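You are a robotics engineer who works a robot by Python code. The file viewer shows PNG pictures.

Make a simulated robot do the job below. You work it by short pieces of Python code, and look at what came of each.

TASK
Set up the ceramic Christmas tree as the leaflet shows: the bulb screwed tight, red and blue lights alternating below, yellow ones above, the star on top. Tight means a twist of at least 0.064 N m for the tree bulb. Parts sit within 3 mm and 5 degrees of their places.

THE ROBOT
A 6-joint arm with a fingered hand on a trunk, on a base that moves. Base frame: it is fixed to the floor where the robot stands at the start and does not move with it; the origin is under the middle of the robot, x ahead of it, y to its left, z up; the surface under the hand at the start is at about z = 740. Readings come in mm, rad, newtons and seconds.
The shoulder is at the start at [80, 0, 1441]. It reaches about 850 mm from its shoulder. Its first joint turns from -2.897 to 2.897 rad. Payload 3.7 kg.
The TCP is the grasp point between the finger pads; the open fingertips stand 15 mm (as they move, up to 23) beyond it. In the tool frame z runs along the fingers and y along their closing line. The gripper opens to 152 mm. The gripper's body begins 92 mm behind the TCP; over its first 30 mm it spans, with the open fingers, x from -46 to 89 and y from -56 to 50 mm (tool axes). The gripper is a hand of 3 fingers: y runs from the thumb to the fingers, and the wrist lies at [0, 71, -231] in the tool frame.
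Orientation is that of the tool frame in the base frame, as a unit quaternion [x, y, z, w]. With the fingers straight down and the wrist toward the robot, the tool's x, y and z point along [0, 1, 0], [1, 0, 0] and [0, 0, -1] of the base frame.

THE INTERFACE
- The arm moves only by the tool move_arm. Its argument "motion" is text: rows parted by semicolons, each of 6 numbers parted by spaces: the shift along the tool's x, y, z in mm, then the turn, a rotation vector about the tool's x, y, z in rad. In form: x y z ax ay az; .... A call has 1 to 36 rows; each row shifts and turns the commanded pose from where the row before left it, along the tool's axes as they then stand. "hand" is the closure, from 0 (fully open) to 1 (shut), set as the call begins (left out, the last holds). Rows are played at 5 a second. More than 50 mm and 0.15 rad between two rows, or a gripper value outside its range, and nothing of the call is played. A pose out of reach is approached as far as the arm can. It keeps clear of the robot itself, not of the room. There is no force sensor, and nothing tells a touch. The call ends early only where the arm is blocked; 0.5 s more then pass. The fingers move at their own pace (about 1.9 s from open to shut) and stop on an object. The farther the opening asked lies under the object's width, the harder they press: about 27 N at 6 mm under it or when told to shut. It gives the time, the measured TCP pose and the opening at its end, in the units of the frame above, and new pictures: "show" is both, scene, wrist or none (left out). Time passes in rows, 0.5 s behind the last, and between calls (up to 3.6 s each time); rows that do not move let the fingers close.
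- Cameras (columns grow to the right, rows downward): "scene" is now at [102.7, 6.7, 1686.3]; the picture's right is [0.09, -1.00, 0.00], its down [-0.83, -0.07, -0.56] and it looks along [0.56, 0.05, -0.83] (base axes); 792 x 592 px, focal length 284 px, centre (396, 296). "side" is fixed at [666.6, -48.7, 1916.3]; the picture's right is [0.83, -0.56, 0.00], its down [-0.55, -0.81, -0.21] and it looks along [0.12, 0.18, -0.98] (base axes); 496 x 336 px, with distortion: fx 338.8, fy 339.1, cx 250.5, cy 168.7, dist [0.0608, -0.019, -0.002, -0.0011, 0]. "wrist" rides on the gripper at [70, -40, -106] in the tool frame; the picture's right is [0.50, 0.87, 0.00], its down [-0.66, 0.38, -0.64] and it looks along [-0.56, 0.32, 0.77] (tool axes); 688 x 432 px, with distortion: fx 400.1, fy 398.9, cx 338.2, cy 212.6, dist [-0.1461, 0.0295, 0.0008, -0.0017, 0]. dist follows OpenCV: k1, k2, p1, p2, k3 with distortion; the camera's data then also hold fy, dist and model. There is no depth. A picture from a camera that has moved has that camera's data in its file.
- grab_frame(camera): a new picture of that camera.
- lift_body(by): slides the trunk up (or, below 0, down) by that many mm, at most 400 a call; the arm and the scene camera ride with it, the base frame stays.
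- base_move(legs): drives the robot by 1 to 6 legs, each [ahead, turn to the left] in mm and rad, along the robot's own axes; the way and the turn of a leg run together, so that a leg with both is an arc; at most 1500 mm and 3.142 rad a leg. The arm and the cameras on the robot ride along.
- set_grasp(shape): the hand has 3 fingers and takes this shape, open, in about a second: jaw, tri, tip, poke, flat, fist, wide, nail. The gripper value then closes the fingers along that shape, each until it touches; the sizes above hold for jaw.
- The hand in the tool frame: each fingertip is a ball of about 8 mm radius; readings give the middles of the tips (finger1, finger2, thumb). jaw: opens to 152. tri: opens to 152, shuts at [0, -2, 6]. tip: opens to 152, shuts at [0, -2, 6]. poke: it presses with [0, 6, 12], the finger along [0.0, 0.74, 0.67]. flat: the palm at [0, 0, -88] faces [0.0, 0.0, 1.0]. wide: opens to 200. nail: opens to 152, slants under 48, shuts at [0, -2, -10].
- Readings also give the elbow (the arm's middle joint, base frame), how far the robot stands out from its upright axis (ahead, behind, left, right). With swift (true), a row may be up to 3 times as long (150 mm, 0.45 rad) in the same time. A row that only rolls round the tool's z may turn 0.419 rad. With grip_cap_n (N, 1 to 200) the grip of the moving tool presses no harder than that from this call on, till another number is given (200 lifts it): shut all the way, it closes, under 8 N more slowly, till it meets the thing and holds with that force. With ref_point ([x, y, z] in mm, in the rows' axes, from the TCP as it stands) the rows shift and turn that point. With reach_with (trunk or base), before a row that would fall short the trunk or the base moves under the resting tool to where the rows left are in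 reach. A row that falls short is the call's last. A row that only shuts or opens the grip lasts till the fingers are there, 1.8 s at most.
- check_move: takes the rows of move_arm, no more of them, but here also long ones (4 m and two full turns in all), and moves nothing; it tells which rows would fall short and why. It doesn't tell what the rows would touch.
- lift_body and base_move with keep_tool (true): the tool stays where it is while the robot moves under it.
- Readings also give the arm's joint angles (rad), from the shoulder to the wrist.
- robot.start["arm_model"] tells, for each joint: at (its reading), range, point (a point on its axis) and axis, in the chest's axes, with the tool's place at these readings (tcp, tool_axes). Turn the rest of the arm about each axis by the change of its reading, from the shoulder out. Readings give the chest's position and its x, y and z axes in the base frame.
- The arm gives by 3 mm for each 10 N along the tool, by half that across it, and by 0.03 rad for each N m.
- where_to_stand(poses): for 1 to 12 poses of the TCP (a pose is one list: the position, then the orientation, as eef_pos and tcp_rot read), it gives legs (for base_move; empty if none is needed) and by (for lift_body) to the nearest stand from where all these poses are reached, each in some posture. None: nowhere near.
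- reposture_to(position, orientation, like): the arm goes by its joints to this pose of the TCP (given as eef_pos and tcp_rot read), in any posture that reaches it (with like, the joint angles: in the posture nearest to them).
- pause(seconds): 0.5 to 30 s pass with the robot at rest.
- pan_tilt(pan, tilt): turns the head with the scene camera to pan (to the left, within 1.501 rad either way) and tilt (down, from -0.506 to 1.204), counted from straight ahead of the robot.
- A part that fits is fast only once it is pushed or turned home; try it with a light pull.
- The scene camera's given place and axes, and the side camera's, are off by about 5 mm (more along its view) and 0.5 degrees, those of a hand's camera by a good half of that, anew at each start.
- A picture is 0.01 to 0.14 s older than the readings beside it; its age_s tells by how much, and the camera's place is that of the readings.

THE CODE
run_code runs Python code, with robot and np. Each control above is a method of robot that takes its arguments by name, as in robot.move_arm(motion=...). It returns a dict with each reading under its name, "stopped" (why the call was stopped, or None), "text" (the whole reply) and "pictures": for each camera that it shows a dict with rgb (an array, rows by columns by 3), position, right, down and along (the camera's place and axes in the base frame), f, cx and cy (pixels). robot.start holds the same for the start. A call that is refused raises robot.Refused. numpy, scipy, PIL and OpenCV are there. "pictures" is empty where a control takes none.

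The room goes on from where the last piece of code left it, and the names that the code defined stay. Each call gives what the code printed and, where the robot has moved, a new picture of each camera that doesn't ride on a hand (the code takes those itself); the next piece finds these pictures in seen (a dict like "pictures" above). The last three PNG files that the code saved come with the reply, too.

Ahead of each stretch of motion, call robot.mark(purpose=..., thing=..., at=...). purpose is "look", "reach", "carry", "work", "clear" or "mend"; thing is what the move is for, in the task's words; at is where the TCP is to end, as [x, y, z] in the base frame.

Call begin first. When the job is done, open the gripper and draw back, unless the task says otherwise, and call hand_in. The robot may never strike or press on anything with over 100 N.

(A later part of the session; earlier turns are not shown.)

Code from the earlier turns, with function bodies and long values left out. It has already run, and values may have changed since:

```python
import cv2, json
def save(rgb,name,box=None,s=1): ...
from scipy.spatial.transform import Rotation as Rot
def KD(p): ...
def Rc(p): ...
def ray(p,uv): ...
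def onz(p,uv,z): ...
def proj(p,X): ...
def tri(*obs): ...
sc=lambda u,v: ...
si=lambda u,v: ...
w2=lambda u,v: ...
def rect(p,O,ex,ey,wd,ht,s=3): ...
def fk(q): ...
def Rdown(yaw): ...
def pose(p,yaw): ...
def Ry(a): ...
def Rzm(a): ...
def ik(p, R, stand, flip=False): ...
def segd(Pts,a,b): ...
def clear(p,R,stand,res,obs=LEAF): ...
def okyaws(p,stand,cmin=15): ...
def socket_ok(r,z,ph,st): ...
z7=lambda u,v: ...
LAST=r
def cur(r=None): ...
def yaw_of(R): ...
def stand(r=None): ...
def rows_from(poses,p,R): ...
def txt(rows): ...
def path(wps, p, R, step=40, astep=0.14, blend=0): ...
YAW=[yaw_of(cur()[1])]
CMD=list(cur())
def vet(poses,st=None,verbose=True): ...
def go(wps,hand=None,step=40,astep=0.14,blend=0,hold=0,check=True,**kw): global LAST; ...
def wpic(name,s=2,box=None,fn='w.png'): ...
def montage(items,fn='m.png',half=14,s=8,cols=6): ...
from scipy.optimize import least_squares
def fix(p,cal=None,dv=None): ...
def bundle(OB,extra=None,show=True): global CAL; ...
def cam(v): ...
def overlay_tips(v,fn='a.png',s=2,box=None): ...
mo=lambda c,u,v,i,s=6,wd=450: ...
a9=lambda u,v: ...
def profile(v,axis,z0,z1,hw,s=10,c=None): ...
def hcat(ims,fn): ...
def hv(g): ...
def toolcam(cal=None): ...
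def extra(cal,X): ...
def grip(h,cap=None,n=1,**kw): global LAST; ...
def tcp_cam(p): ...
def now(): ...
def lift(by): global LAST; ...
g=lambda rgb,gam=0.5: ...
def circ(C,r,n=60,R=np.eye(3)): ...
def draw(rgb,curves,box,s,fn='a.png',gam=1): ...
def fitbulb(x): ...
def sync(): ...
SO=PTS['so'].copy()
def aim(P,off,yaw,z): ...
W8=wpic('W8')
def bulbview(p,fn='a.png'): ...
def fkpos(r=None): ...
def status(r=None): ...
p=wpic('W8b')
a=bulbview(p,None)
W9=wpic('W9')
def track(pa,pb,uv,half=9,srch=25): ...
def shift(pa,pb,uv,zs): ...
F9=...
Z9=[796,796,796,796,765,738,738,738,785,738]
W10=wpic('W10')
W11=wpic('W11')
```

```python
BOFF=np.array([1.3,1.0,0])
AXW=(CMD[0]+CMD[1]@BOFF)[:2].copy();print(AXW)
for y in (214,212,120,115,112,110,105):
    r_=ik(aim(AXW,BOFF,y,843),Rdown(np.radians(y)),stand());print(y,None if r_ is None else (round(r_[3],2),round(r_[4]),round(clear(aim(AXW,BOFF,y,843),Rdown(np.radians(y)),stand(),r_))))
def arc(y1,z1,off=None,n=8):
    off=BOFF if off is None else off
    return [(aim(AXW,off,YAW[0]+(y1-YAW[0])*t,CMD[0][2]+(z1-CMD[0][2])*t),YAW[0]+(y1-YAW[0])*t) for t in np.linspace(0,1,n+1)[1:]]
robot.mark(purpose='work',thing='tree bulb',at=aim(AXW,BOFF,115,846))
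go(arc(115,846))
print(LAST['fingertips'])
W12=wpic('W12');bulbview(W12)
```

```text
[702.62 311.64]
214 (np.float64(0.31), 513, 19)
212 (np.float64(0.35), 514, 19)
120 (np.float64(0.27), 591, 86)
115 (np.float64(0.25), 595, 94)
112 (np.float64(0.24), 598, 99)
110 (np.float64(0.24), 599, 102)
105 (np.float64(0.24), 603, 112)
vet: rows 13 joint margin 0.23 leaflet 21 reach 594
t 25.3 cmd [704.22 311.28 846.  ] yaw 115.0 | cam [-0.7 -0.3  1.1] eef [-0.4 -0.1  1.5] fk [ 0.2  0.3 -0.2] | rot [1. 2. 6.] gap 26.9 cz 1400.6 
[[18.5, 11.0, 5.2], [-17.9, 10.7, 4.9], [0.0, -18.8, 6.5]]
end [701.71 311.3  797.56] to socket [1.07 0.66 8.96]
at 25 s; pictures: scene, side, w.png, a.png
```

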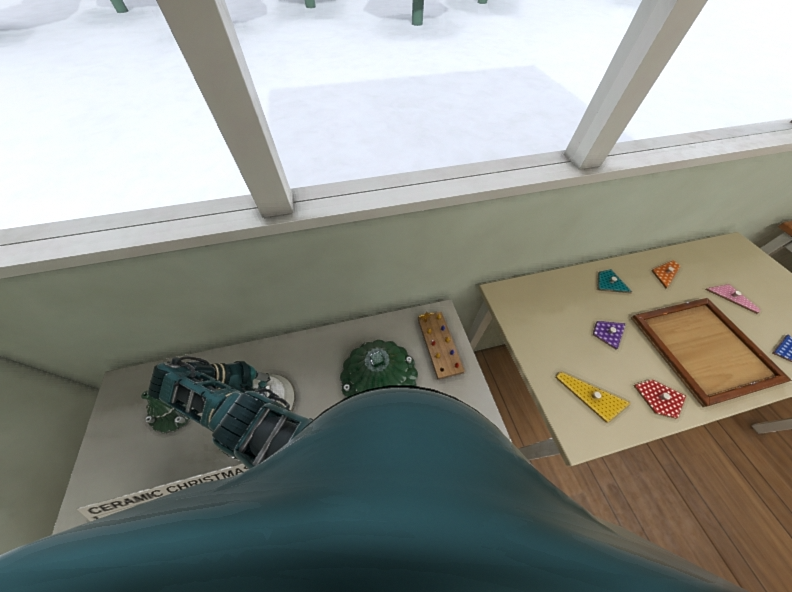

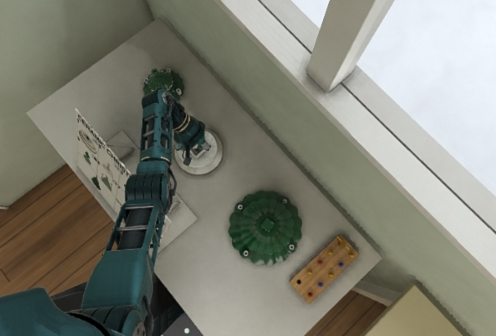

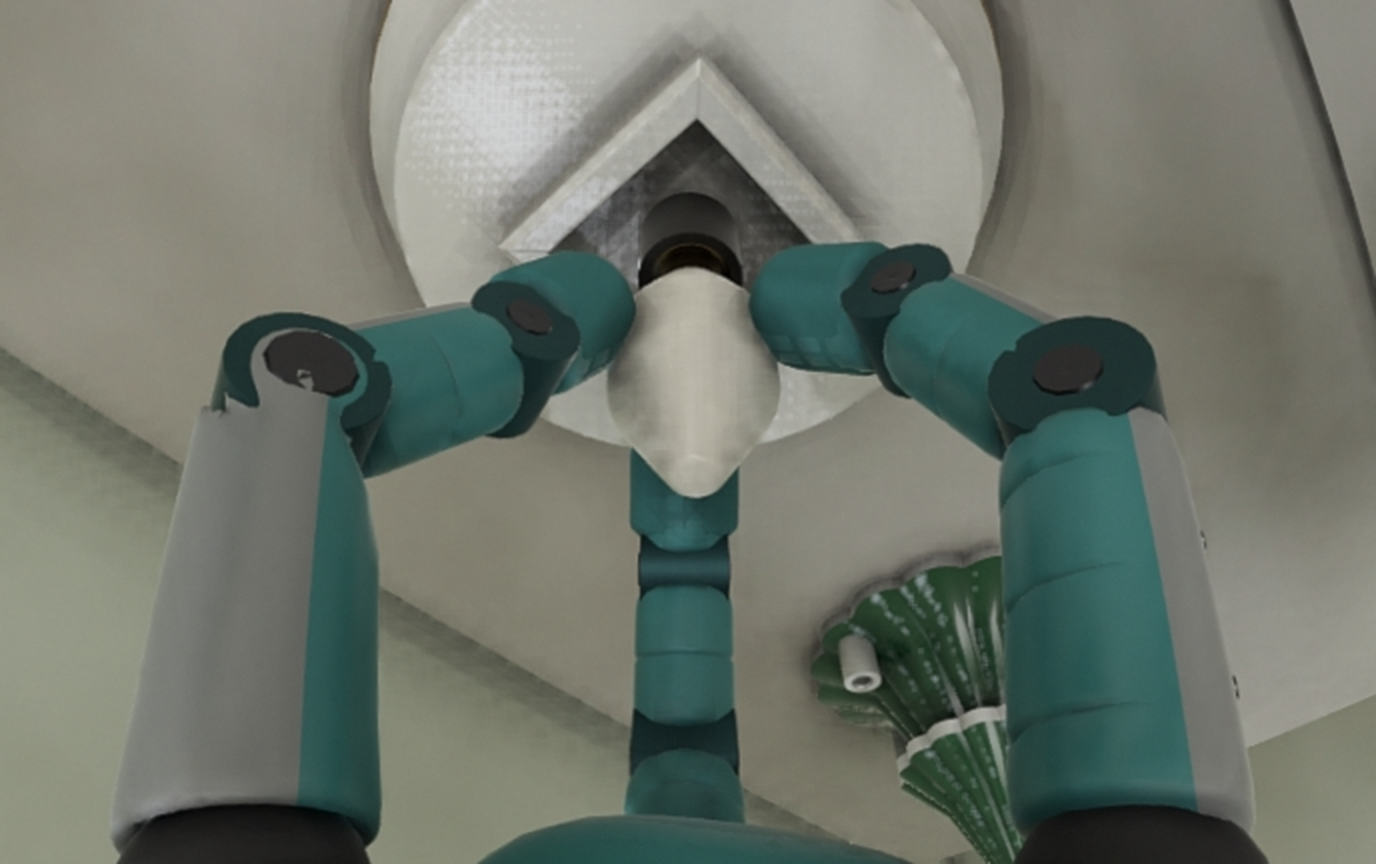

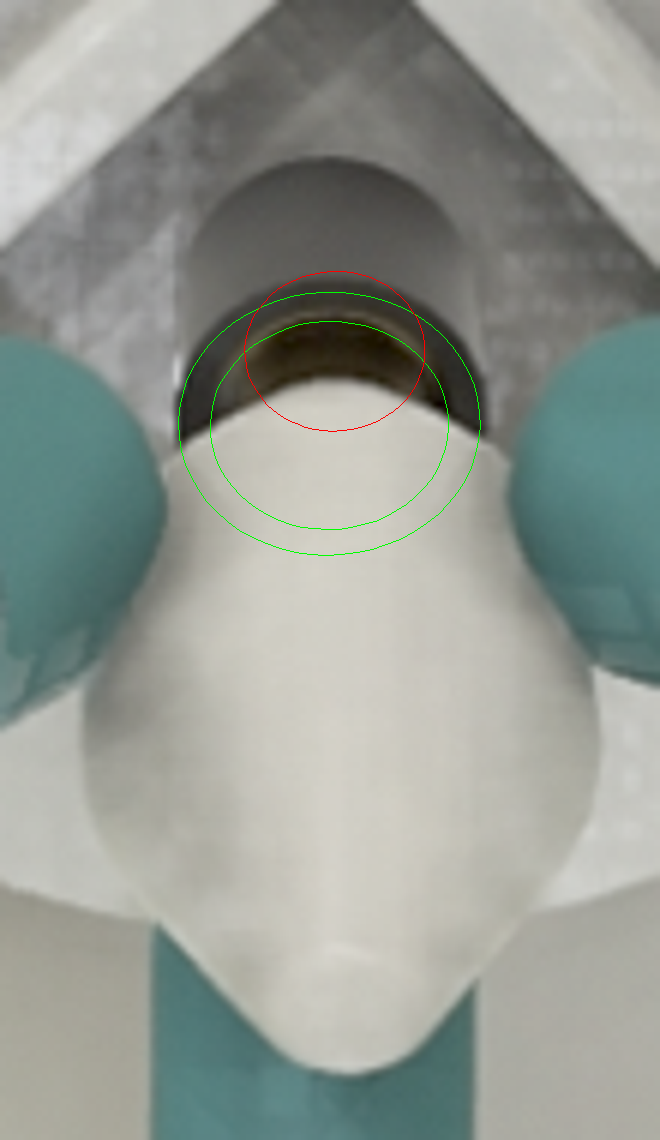

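```python
def back(z,y=213):
    global LAST
    poses=path(arc(y,z),CMD[0],CMD[1],40,0.148);assert vet(poses,verbose=False)
    rows=[np.zeros(6)]+rows_from(poses,*CMD)
    LAST=robot.move_arm(motion=txt(rows),hand=hv(42));CMD[0],CMD[1]=poses[-1];YAW[0]=y;status()
robot.mark(purpose='work',thing='tree bulb',at=aim(AXW,BOFF,113,843))
back(846)
B1=wpic('B1',fn='b.png')
grip(1,cap=8)
go(arc(113,843.5),astep=0.148)
B1e=wpic('B1e')
hcat([bulbview(B1,None),bulbview(B1e,None)],'a.png')
```

```text
t 29.3 cmd [702.75 313.28 846.  ] yaw 213.0 | cam [ 1.4 -1.4 -1.7] eef [ 1.5 -1.2 -2.4] fk [ 0.5 -0.1 -2.9] | rot [-4.  2.  7.] gap 43.3 cz 1401.6 
t 30.6 cmd [702.75 313.28 846.  ] yaw 213.0 | cam [ 2.3 -0.9 -1.5] eef [ 1.2 -1.  -2.3] fk [ 0.4  0.4 -2.2] | rot [-2.  4.  3.] gap 26.4 cz 1401.6 
[[19.0, 11.0, 6.2], [-18.9, 11.4, 6.6], [0.1, -20.3, 5.7]]
vet: rows 13 joint margin 0.23 leaflet 20 reach 595
t 33.6 cmd [704.21 311.23 843.5 ] yaw 113.0 | cam [-2.2 -0.3 -2. ] eef [ 0.8 -0.5 -1.6] fk [-2.2 -2.3 -1.6] | rot [-2.  4.  3.] gap 26.6 cz 1401.2 
end [703.99 310.   794.77] to socket [-1.21  1.96 11.75]
end [700.21 311.32 792.02] to socket [ 2.57  0.64 14.5 ]
at 34 s; pictures: scene, side, b.png, w.png, a.png
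```

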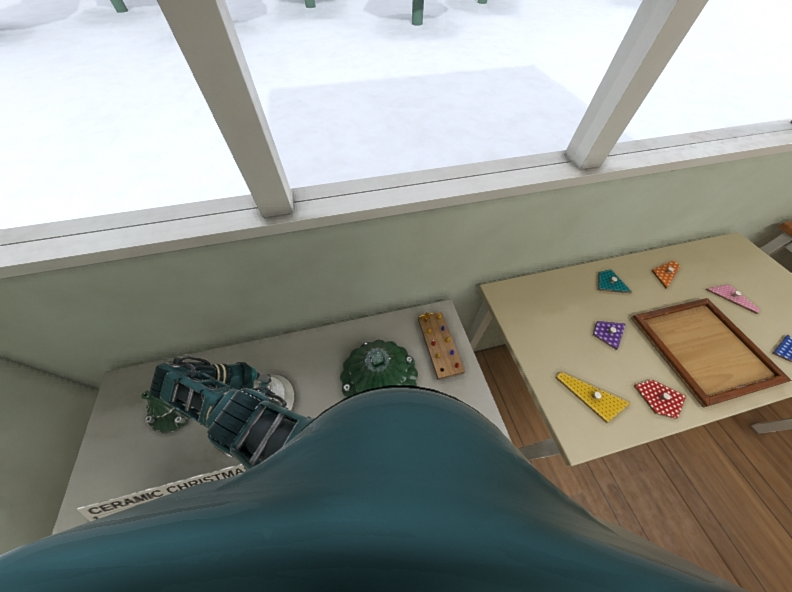

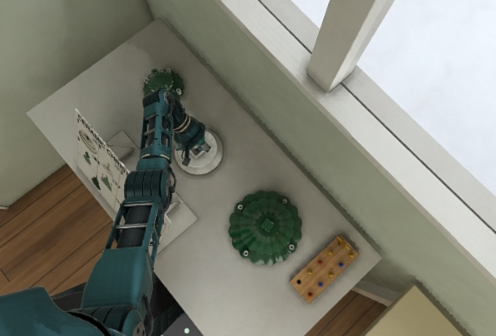

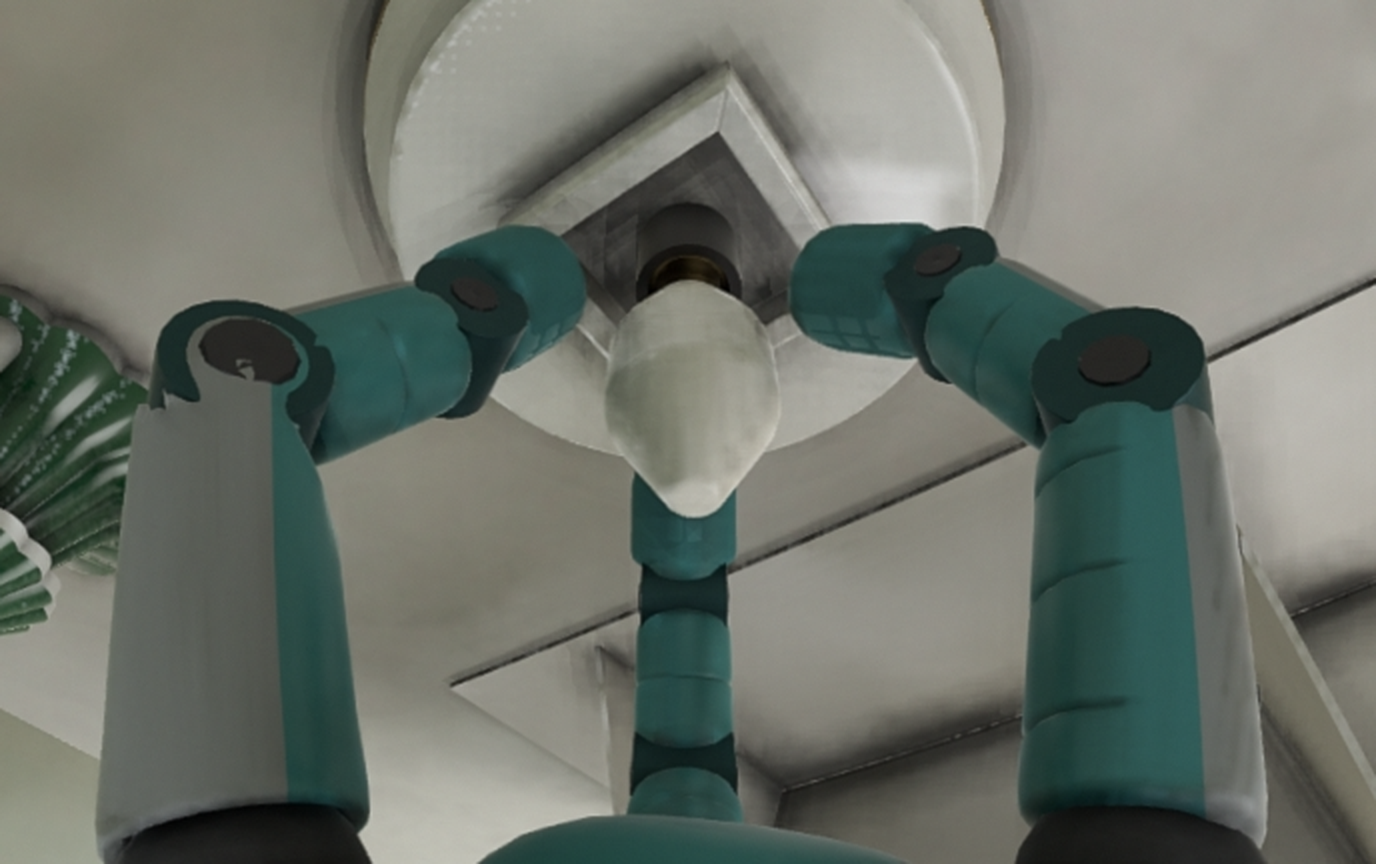

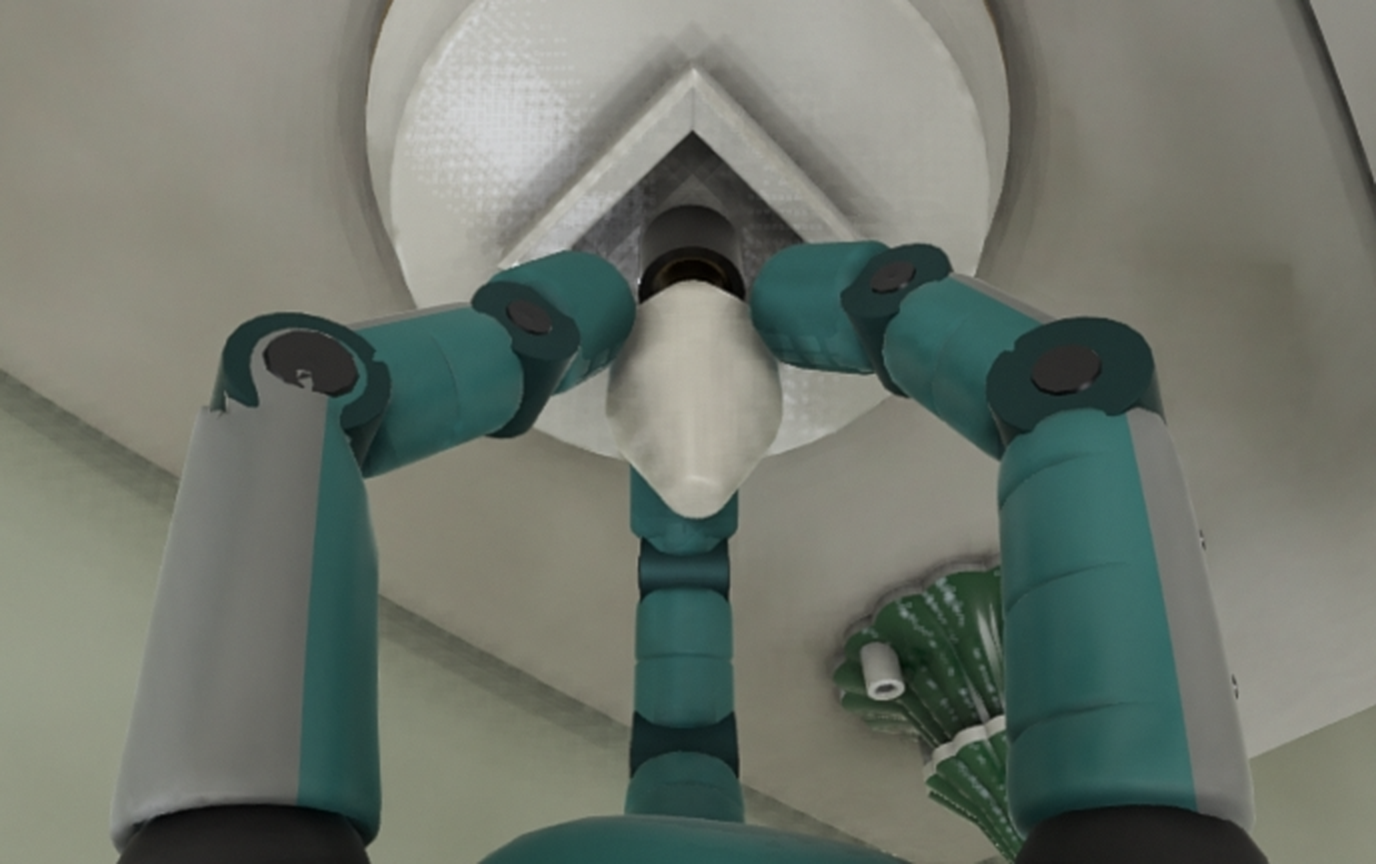

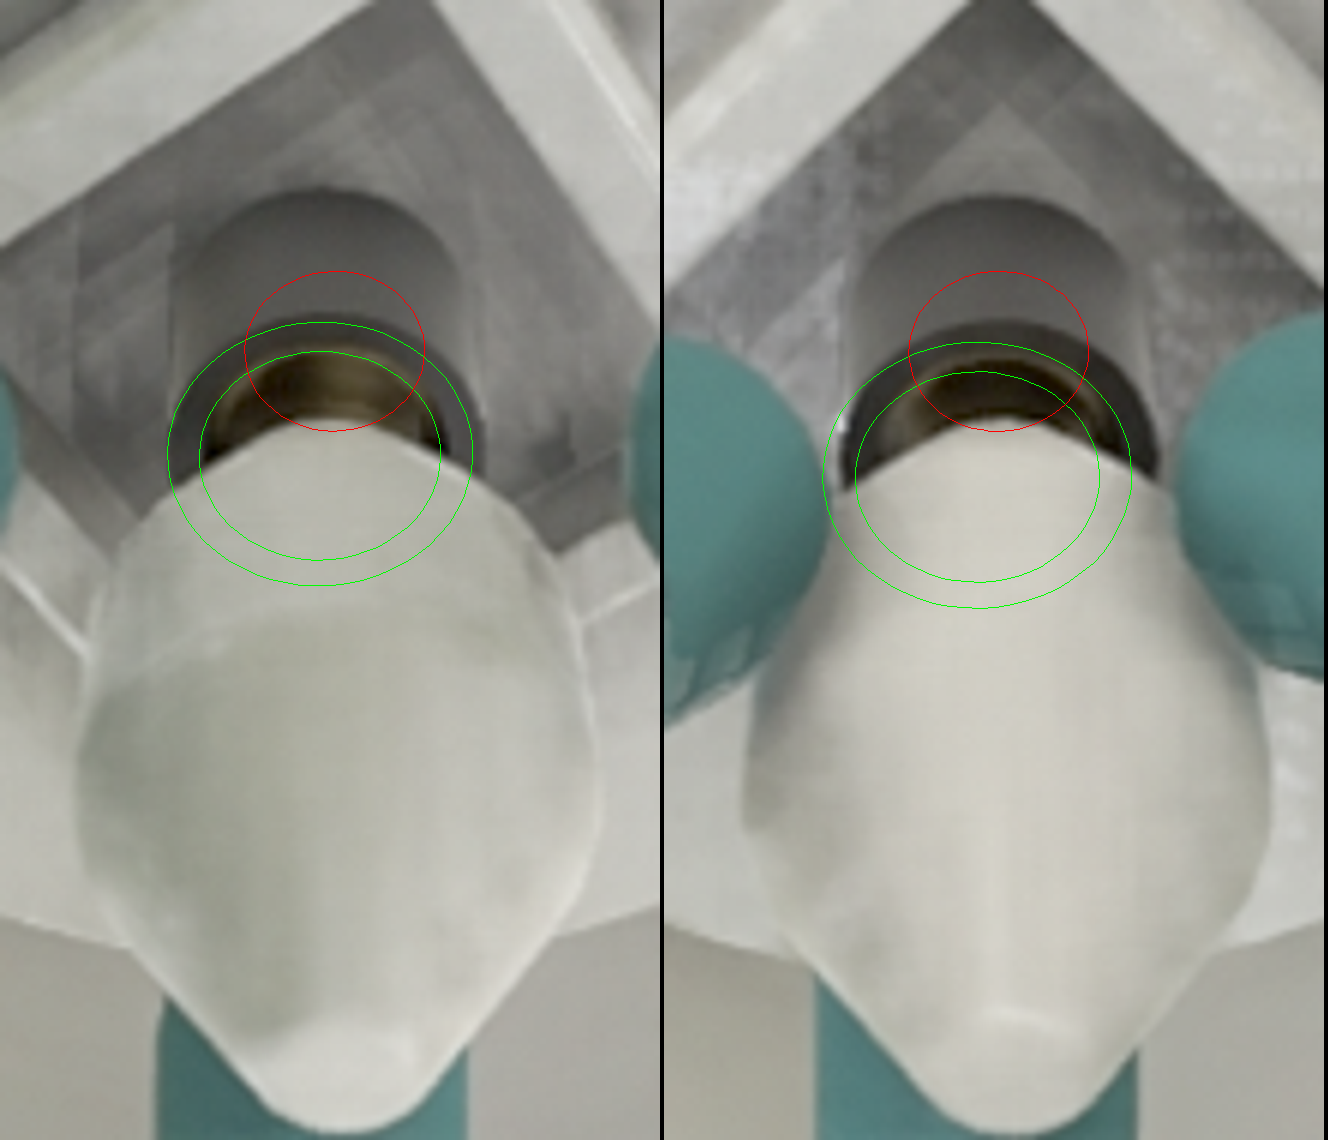

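```python
from scipy.ndimage import map_coordinates, gaussian_filter1d
def edge(p,a,b,w=2,ch=None):
    G=p['rgb'].astype(float);G=G.mean(2) if ch is None else G@np.array(ch)
    a=np.array(a,float);b=np.array(b,float);n=int(np.linalg.norm(b-a)*10);t=np.linspace(0,1,n);d=(b-a)/np.linalg.norm(b-a);nn=np.array([-d[1],d[0]])
    pr=np.mean([map_coordinates(G,(a+t[:,None]*(b-a)+k*nn)[:,::-1].T,order=3) for k in np.linspace(-w,w,5)],0)
    gr=np.abs(np.gradient(gaussian_filter1d(pr,6)));i=gr[5:-5].argmax()+5
    return a+t[i]*(b-a)
FB=[w2(718,133),w2(727,68),w2(451,685),w2(598,646),w2(779,793),w2(690,205),w2(48,560),w2(800,235),w2(570,228)];ZB=[796,796,738,738,738,786,785,796,796]
def bulbmeas(p,ref,F,Z):
    ca=fix(ref);X=np.array([onz(ca,u,z) for u,z in zip(F,Z)]);q=track(ref,p,F)
    s=least_squares(lambda d:np.r_[((proj(fix(ref,None,d),X)-q)/.2).ravel(),d[3:]/4],np.zeros(6),loss='soft_l1')
    c=fix(ref,None,s.x)
    gb=edge(p,(345,128),(345,150),1);tp=edge(p,(346,235),(346,268),1,ch=[1,0,0])
    o=SO[:2]-c['position'][:2];D=np.linalg.norm(o)
    def hz(uv,r):
        a,d=ray(c,uv);return a[2]+d[2]*(D+r)/(d[:2]@o/D)
    print('glass bottom z %.2f  tip z %.2f'%(hz(gb,-7.5),hz(tp,4.3)),'px',gb[1].round(1),tp[1].round(1),'res',np.sort(np.abs(s.fun[:-3]))[-3:]*.2)
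bulbmeas(B1,B1,FB,ZB)
back(846)
B2=wpic('B2');bulbmeas(B2,B1,FB,ZB)
grip(1,cap=5)
go(arc(113,844.5),astep=0.148)
B2e=wpic('B2e')
back(845.5)
B3=wpic('B3');bulbmeas(B3,B1,FB,ZB)
hcat([bulbview(B2,None),bulbview(B3,None)],'a.png')
```

```text
glass bottom z 814.27  tip z 865.99 px 139.5 258.3 res [0. 0. 0.]
t 37.6 cmd [702.75 313.28 846.  ] yaw 213.0 | cam [ 0.8 -0.6 -1.9] eef [ 1.  -1.3 -1.9] fk [ 1.6 -1.6 -2.2] | rot [-2.  2.  4.] gap 44.0 cz 1401.4 
glass bottom z 811.73  tip z 862.12 px 135.9 252.7 res [0.64 1.07 1.35]
t 38.9 cmd [702.75 313.28 846.  ] yaw 213.0 | cam [ 0.4 -0.3 -0.9] eef [ 0.6 -1.3 -1.7] fk [ 1.2 -1.6 -2.2] | rot [-1.  4.  1.] gap 26.3 cz 1401.4 
[[19.3, 11.1, 5.9], [-18.7, 12.3, 6.0], [0.2, -21.3, 6.7]]
vet: rows 13 joint margin 0.22 leaflet 20 reach 594
t 42.0 cmd [704.21 311.23 844.5 ] yaw 113.0 | cam [-0.8 -0.8 -1.5] eef [ 0.1 -0.5 -1. ] fk [-0.7  1.  -0.6] | rot [1. 0. 5.] gap 28.1 cz 1401.7 
t 46.0 cmd [702.75 313.28 845.5 ] yaw 213.0 | cam [ 1.1 -1.7 -1.2] eef [ 0.4 -1.2 -2. ] fk [ 0.8 -0.7 -2.9] | rot [-1.  3.  7.] gap 41.3 cz 1400.1 
glass bottom z 812.79  tip z 864.16 px 137.1 253.1 res [0.35 0.47 0.7 ]
end [703.38 310.94 794.65] to socket [-0.59  1.02 11.87]
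end [703.63 309.79 794.84] to socket [-0.84  2.17 11.68]
at 46 s; pictures: scene, side, w.png, a.png
```

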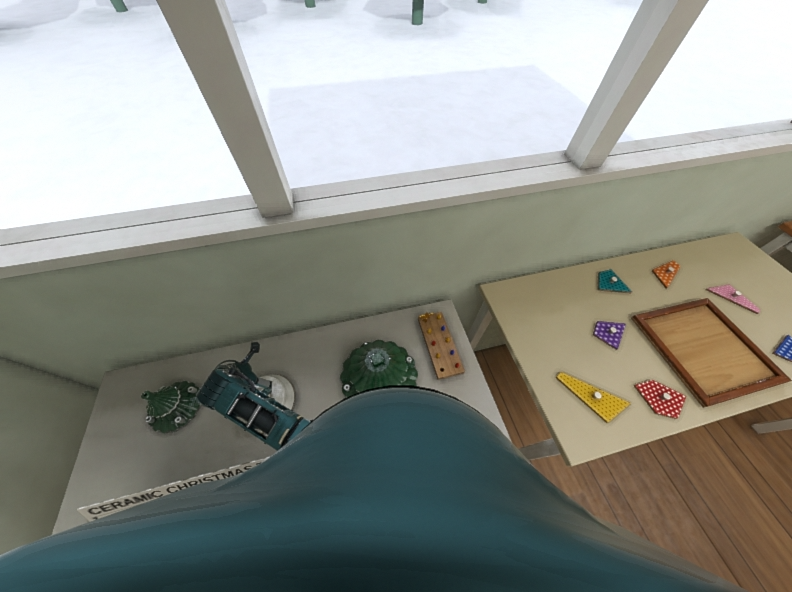

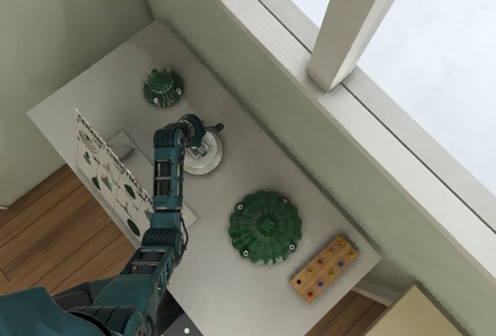

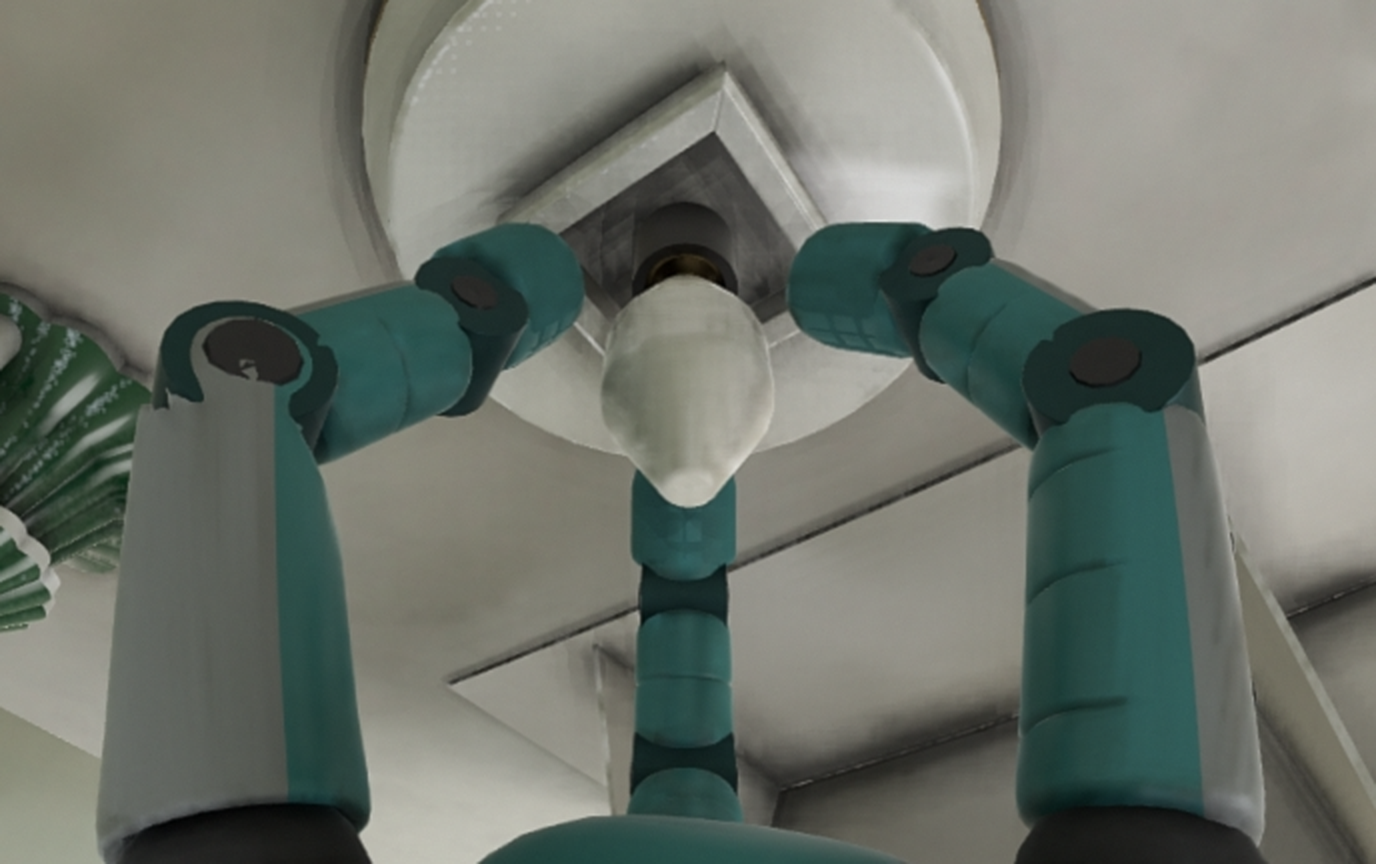

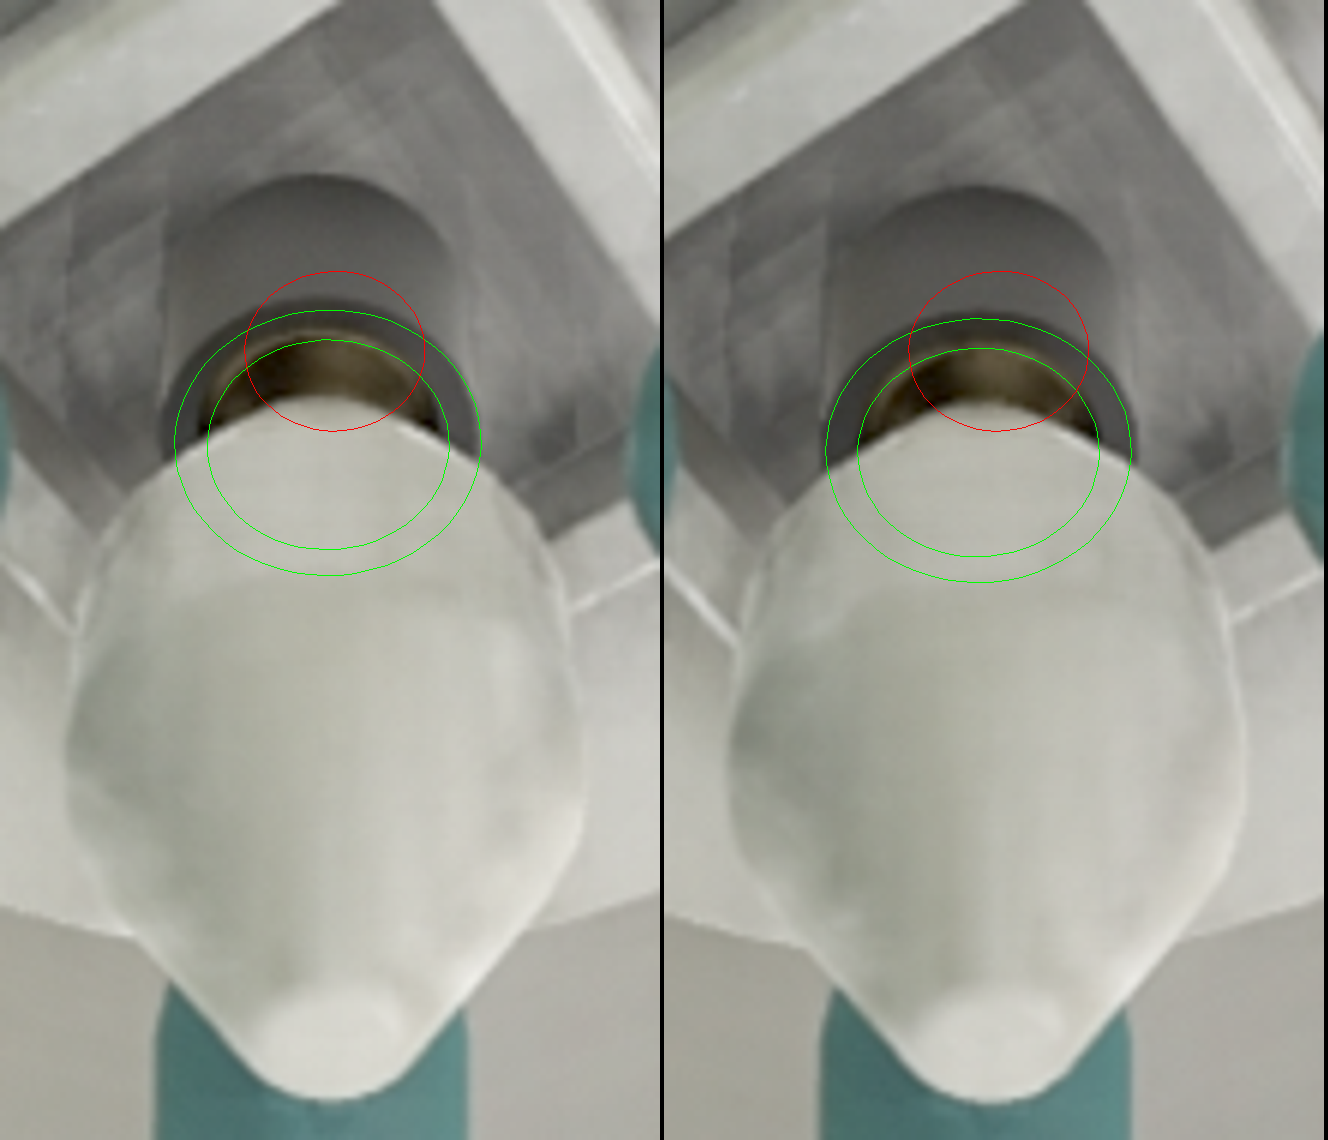

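```python
SEG=[((655,165),(675,195),796),((600,200),(620,230),796),((765,165),(738,188),796),((795,210),(768,232),796),((690,190),(690,220),786),((690,232),(690,250),806.5),
 ((350,110),(378,110),740),((1015,110),(990,110),740),((353,190),(381,185),740),((1007,185),(983,180),740),((545,450),(558,420),786),((835,450),(820,420),786),((505,425),(522,398),786),((875,420),(857,395),786),
 ((582,340),(602,322),796),((790,338),(778,315),796)]
def edges(p): return np.array([edge(p,w2(*a),w2(*b),2) for a,b,z in SEG])
EB=edges(B1);XB=np.array([onz(fix(B1),u,s[2]) for u,s in zip(EB,SEG)]);NB=np.array([np.subtract(b,a)/np.linalg.norm(np.subtract(b,a)) for a,b,z in SEG])
def bulbmeas(p):
    q=edges(p)
    s=least_squares(lambda d:np.r_[((proj(fix(B1,None,d),XB)-q)*NB).sum(1)/.15,d[3:]/[2.5,2.5,8]],np.zeros(6),loss='cauchy')
    s=least_squares(lambda d:np.r_[((proj(fix(B1,None,d),XB)-q)*NB).sum(1)/.15,d[3:]/[2.5,2.5,8]],least_squares(lambda d:np.r_[((proj(fix(B1,None,d),XB)-q)*NB).sum(1)/.15,d[3:]/[2.5,2.5,8]],np.zeros(6),loss='soft_l1').x,loss='cauchy')
    c=fix(B1,None,s.x)
    gb=edge(p,(344,128),(344,150),1);tp=edge(p,(345,235),(345,268),1,ch=[1,0,0])
    o=SO[:2]+[.7,-.9]-c['position'][:2];D=np.linalg.norm(o)
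    def hz(uv,r):
        a,d=ray(c,uv);return a[2]+d[2]*(D+r)/(d[:2]@o/D)
    print('glass bottom z %.2f  tip z %.2f'%(hz(gb,-7.5),hz(tp,4.3)),'cam',s.x,'res',np.sort(np.abs(s.fun[:-3]))[-4:]*.15)
for p in (B1,B2,B3): bulbmeas(p)
BS=[B1,B2,B3]
def stroke(cap=5):
    z=CMD[0][2]
    grip(1,cap=cap);go(arc(113,z-1.2),astep=0.148);wpic('B%de'%len(BS),fn='b.png');back(z-0.7)
    p=wpic('B%d'%(len(BS)+1));BS.append(p);bulbmeas(p)
stroke()
hcat([bulbview(BS[-2],None),bulbview(BS[-1],None)],'a.png')
```

```text
glass bottom z 816.03  tip z 866.89 cam [-0.  0.  0. -0. -0.  0.] res [0. 0. 0. 0.]
glass bottom z 815.23  tip z 866.10 cam [-1.04 -0.59  0.85  1.1  -0.76 -2.88] res [ 0.16  0.41  0.69 12.57]
glass bottom z 814.49  tip z 865.49 cam [-0.05 -0.83  0.97  0.27 -0.17  0.54] res [0.11 0.16 0.35 0.94]
t 47.5 cmd [702.75 313.28 845.5 ] yaw 213.0 | cam [ 1.5 -1.6 -0.7] eef [ 1.  -0.7 -2.3] fk [ 0.9 -1.1 -3.6] | rot [-1.  4.  5.] gap 24.0 cz 1400.1 
[[18.1, 9.4, 6.4], [-19.0, 11.2, 6.8], [0.2, -20.5, 7.3]]
vet: rows 13 joint margin 0.22 leaflet 18 reach 593
t 50.4 cmd [704.21 311.23 844.3 ] yaw 113.0 | cam [-0.7 -2.1 -1. ] eef [-0.9 -1.5 -1.5] fk [-0.6 -2.1 -1.6] | rot [0. 5. 8.] gap 23.7 cz 1401.5 
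t 54.5 cmd [702.75 313.28 844.8 ] yaw 213.0 | cam [-0.  -3.1 -3.2] eef [ 0.5 -4.  -4.6] fk [-0.3 -1.8 -2.3] | rot [-4.  5.  2.] gap 40.8 cz 1402.5 
glass bottom z 814.33  tip z 864.16 cam [-0.69 -2.28 -2.32 -0.89  2.47 -3.2 ] res [ 0.2   0.34  0.62 14.13]
end [703.63 309.79 794.84] to socket [-0.84  2.17 11.68]
end [702.4  308.25 792.14] to socket [ 0.38  3.71 14.38]
at 55 s; pictures: scene, side, b.png, w.png, a.png
```

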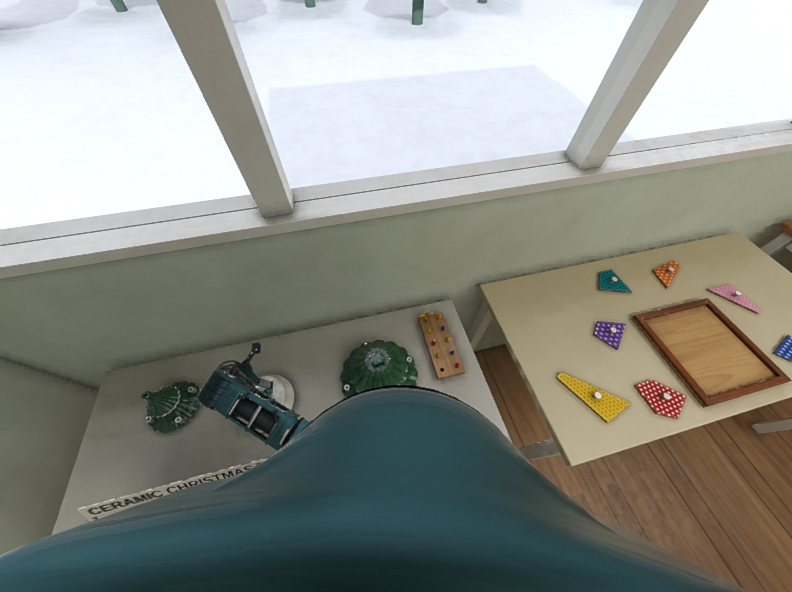

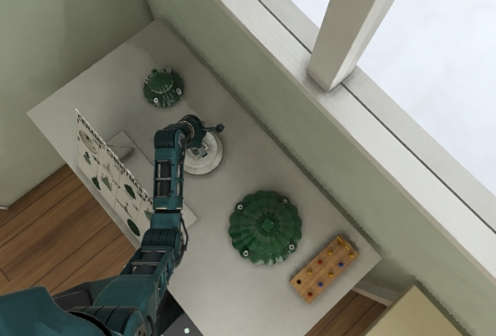

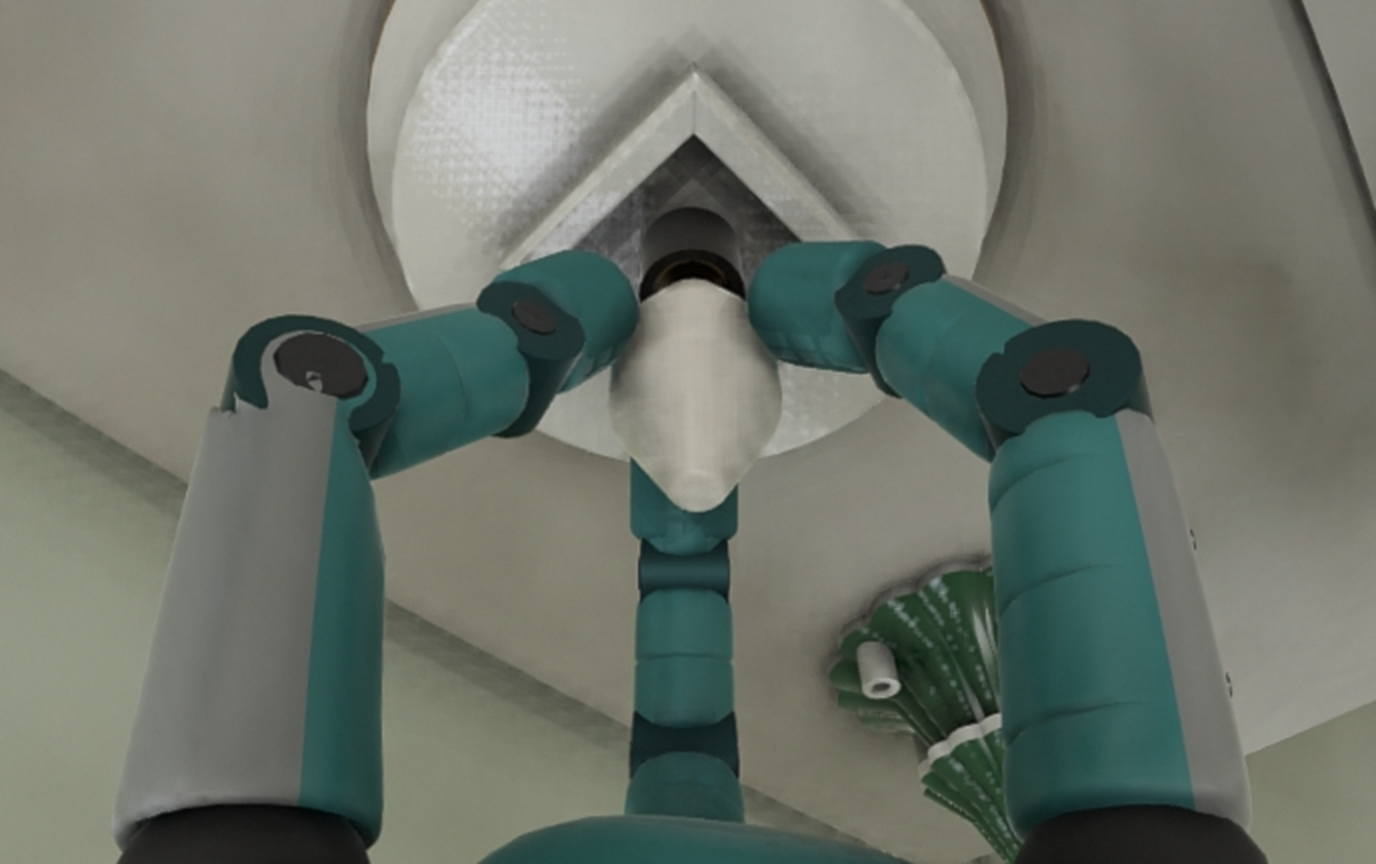

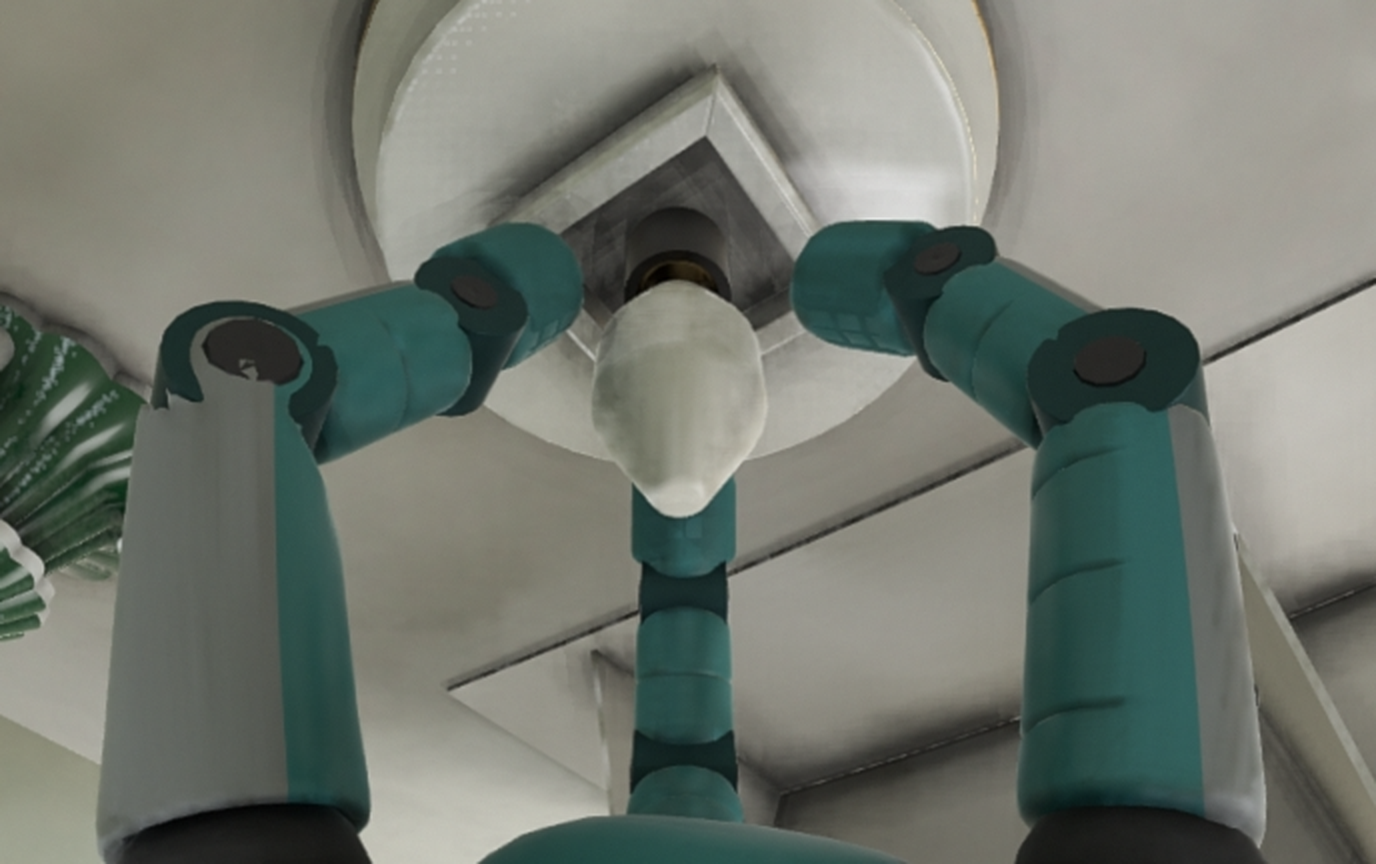

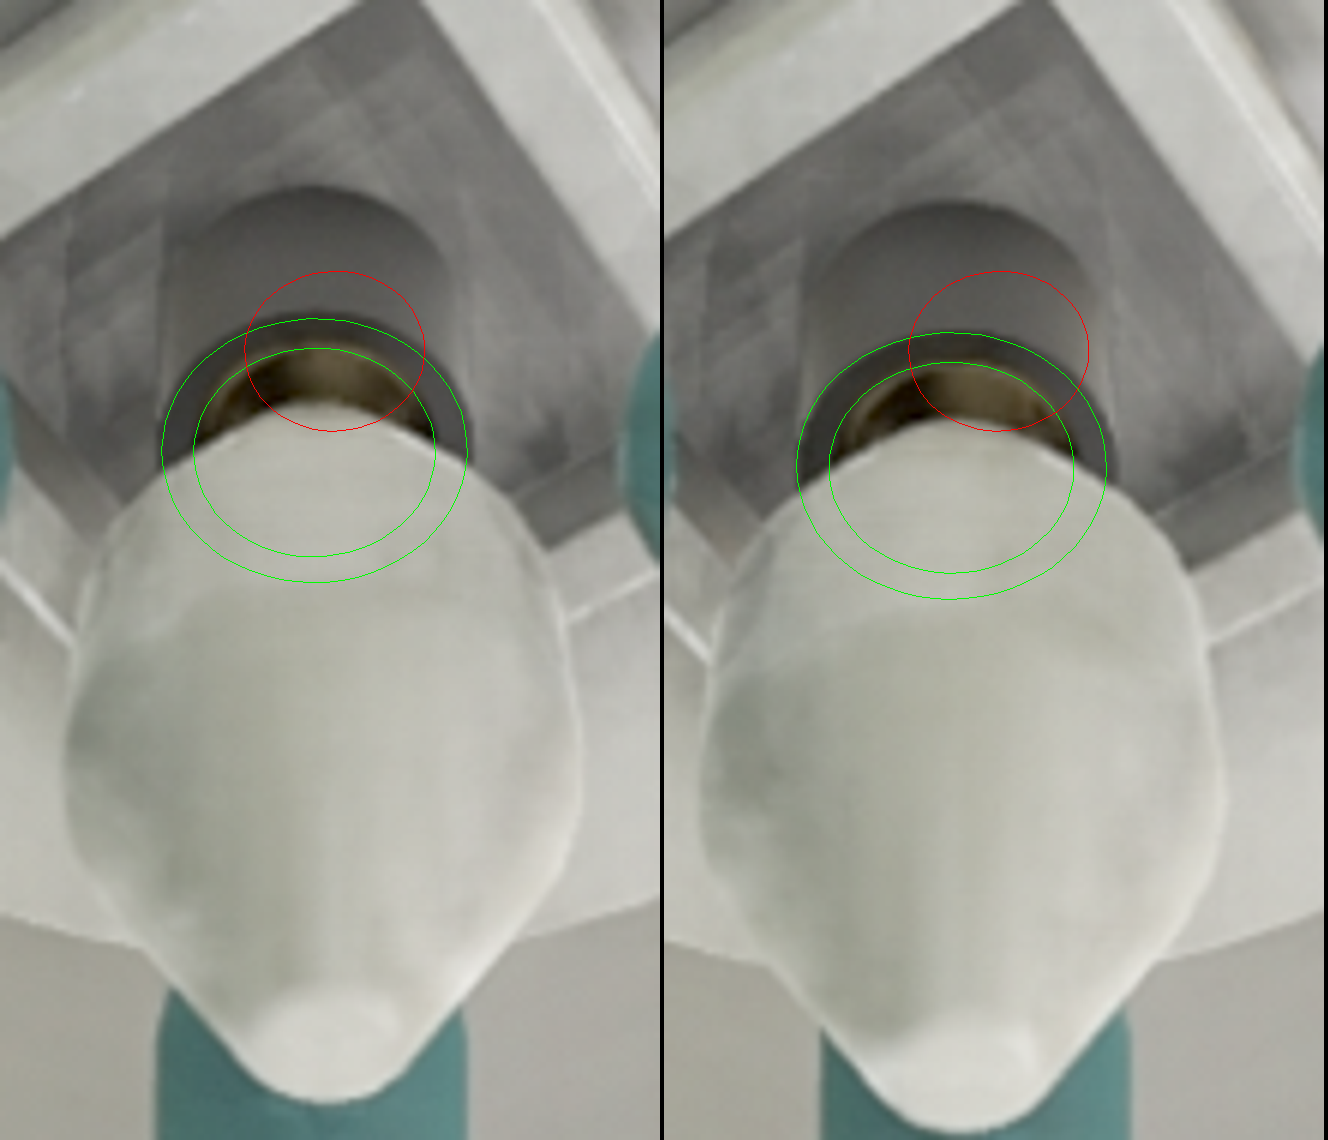

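```python
def apex(p,u0,v0,v1,sgn,ch=None):
    us=np.arange(u0-9,u0+9.1,1.5);vs=np.array([edge(p,(u,v0),(u,v1),0.5,ch)[1] for u in us])
    w=np.ones(len(us))
    for _ in range(4):
        k=np.polyfit(us-u0,vs,2,w=w);w=1/np.sqrt(1+((np.polyval(k,us-u0)-vs)/.3)**2)
    um=np.clip(-k[1]/2/k[0],-6,6);return np.array([u0+um,np.polyval(k,um)])
def bulbmeas(p):
    q=edges(p);f=lambda d:np.r_[((proj(fix(B1,None,d),XB)-q)*NB).sum(1)/.15,d[3:]/[2.5,2.5,8]]
    s=least_squares(f,least_squares(f,np.zeros(6),loss='soft_l1').x,loss='cauchy')
    c=fix(B1,None,s.x)
    u0=proj(c,[[*SO[:2],815]])[0,0]
    gb=apex(p,u0,128,152,-1);tp=apex(p,u0+2,235,268,1,ch=[1,0,0]);sb=apex(p,u0,92,112,-1)
    o=SO[:2]+[.7,-.9]-c['position'][:2];D=np.linalg.norm(o)
    def hz(uv,r):
        a,d=ray(c,uv);return a[2]+d[2]*(D+r)/(d[:2]@o/D)
    print('glass bottom z %.2f  tip z %.2f  socket foot %.2f'%(hz(gb,-7.5),hz(tp,4.3),hz(sb,-10.7)),'cam',s.x)
for p in BS: bulbmeas(p)
AXW+=[0,1.3];CMDz=CMD[0][2]
go([(aim(AXW,BOFF,213,CMDz+1),213)]) if False else None
def stroke(cap=5,dz=-0.7):
    z=CMD[0][2]
    grip(1,cap=cap);go(arc(113,z-1.0),astep=0.148);wpic('B%de'%len(BS),fn='b.png');back(z+dz)
    p=wpic('B%d'%(len(BS)+1));BS.append(p);bulbmeas(p)
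stroke(dz=0.3)
hcat([bulbview(BS[-2],None),bulbview(BS[-1],None)],'a.png')
```

```text
glass bottom z 816.02  tip z 866.96  socket foot 787.66 cam [-0.  0.  0. -0. -0.  0.]
glass bottom z 815.16  tip z 866.12  socket foot 787.51 cam [-1.04 -0.59  0.85  1.1  -0.76 -2.88]
glass bottom z 814.49  tip z 865.48  socket foot 787.45 cam [-0.05 -0.83  0.97  0.27 -0.17  0.54]
glass bottom z 813.63  tip z 864.52  socket foot 787.47 cam [-0.69 -2.28 -2.32 -0.89  2.47 -3.2 ]
t 56.0 cmd [702.75 313.28 844.8 ] yaw 213.0 | cam [ 0.8 -3.4 -3.7] eef [ 0.7 -3.6 -4.5] fk [-0.2 -1.7 -2.3] | rot [-3.  5. -0.] gap 23.0 cz 1402.5 
[[17.0, 10.2, 6.2], [-19.1, 11.5, 7.2], [0.1, -21.2, 7.1]]
vet: rows 13 joint margin 0.24 leaflet 20 reach 596
t 58.9 cmd [704.21 312.53 843.8 ] yaw 113.0 | cam [-2. -4. -3.] eef [-0.8 -2.9 -4. ] fk [ 0.6 -1.6 -3.4] | rot [-4.  2.  5.] gap 23.2 cz 1401.1 
t 63.0 cmd [702.75 314.58 845.1 ] yaw 213.0 | cam [ 1.5 -2.6 -2.8] eef [ 1.7 -2.7 -4.1] fk [ 0.3 -3.2 -2.1] | rot [-4.  4.  1.] gap 41.5 cz 1402.1 
glass bottom z 812.98  tip z 863.74  socket foot 787.68 cam [ 0.07 -0.55 -0.55 -0.37  0.91 -3.06]
end [702.4  308.25 792.14] to socket [ 0.38  3.71 14.38]
end [703.95 310.06 792.8 ] to socket [-1.16  1.9  13.72]
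at 63 s; pictures: scene, side, b.png, w.png, a.png
```

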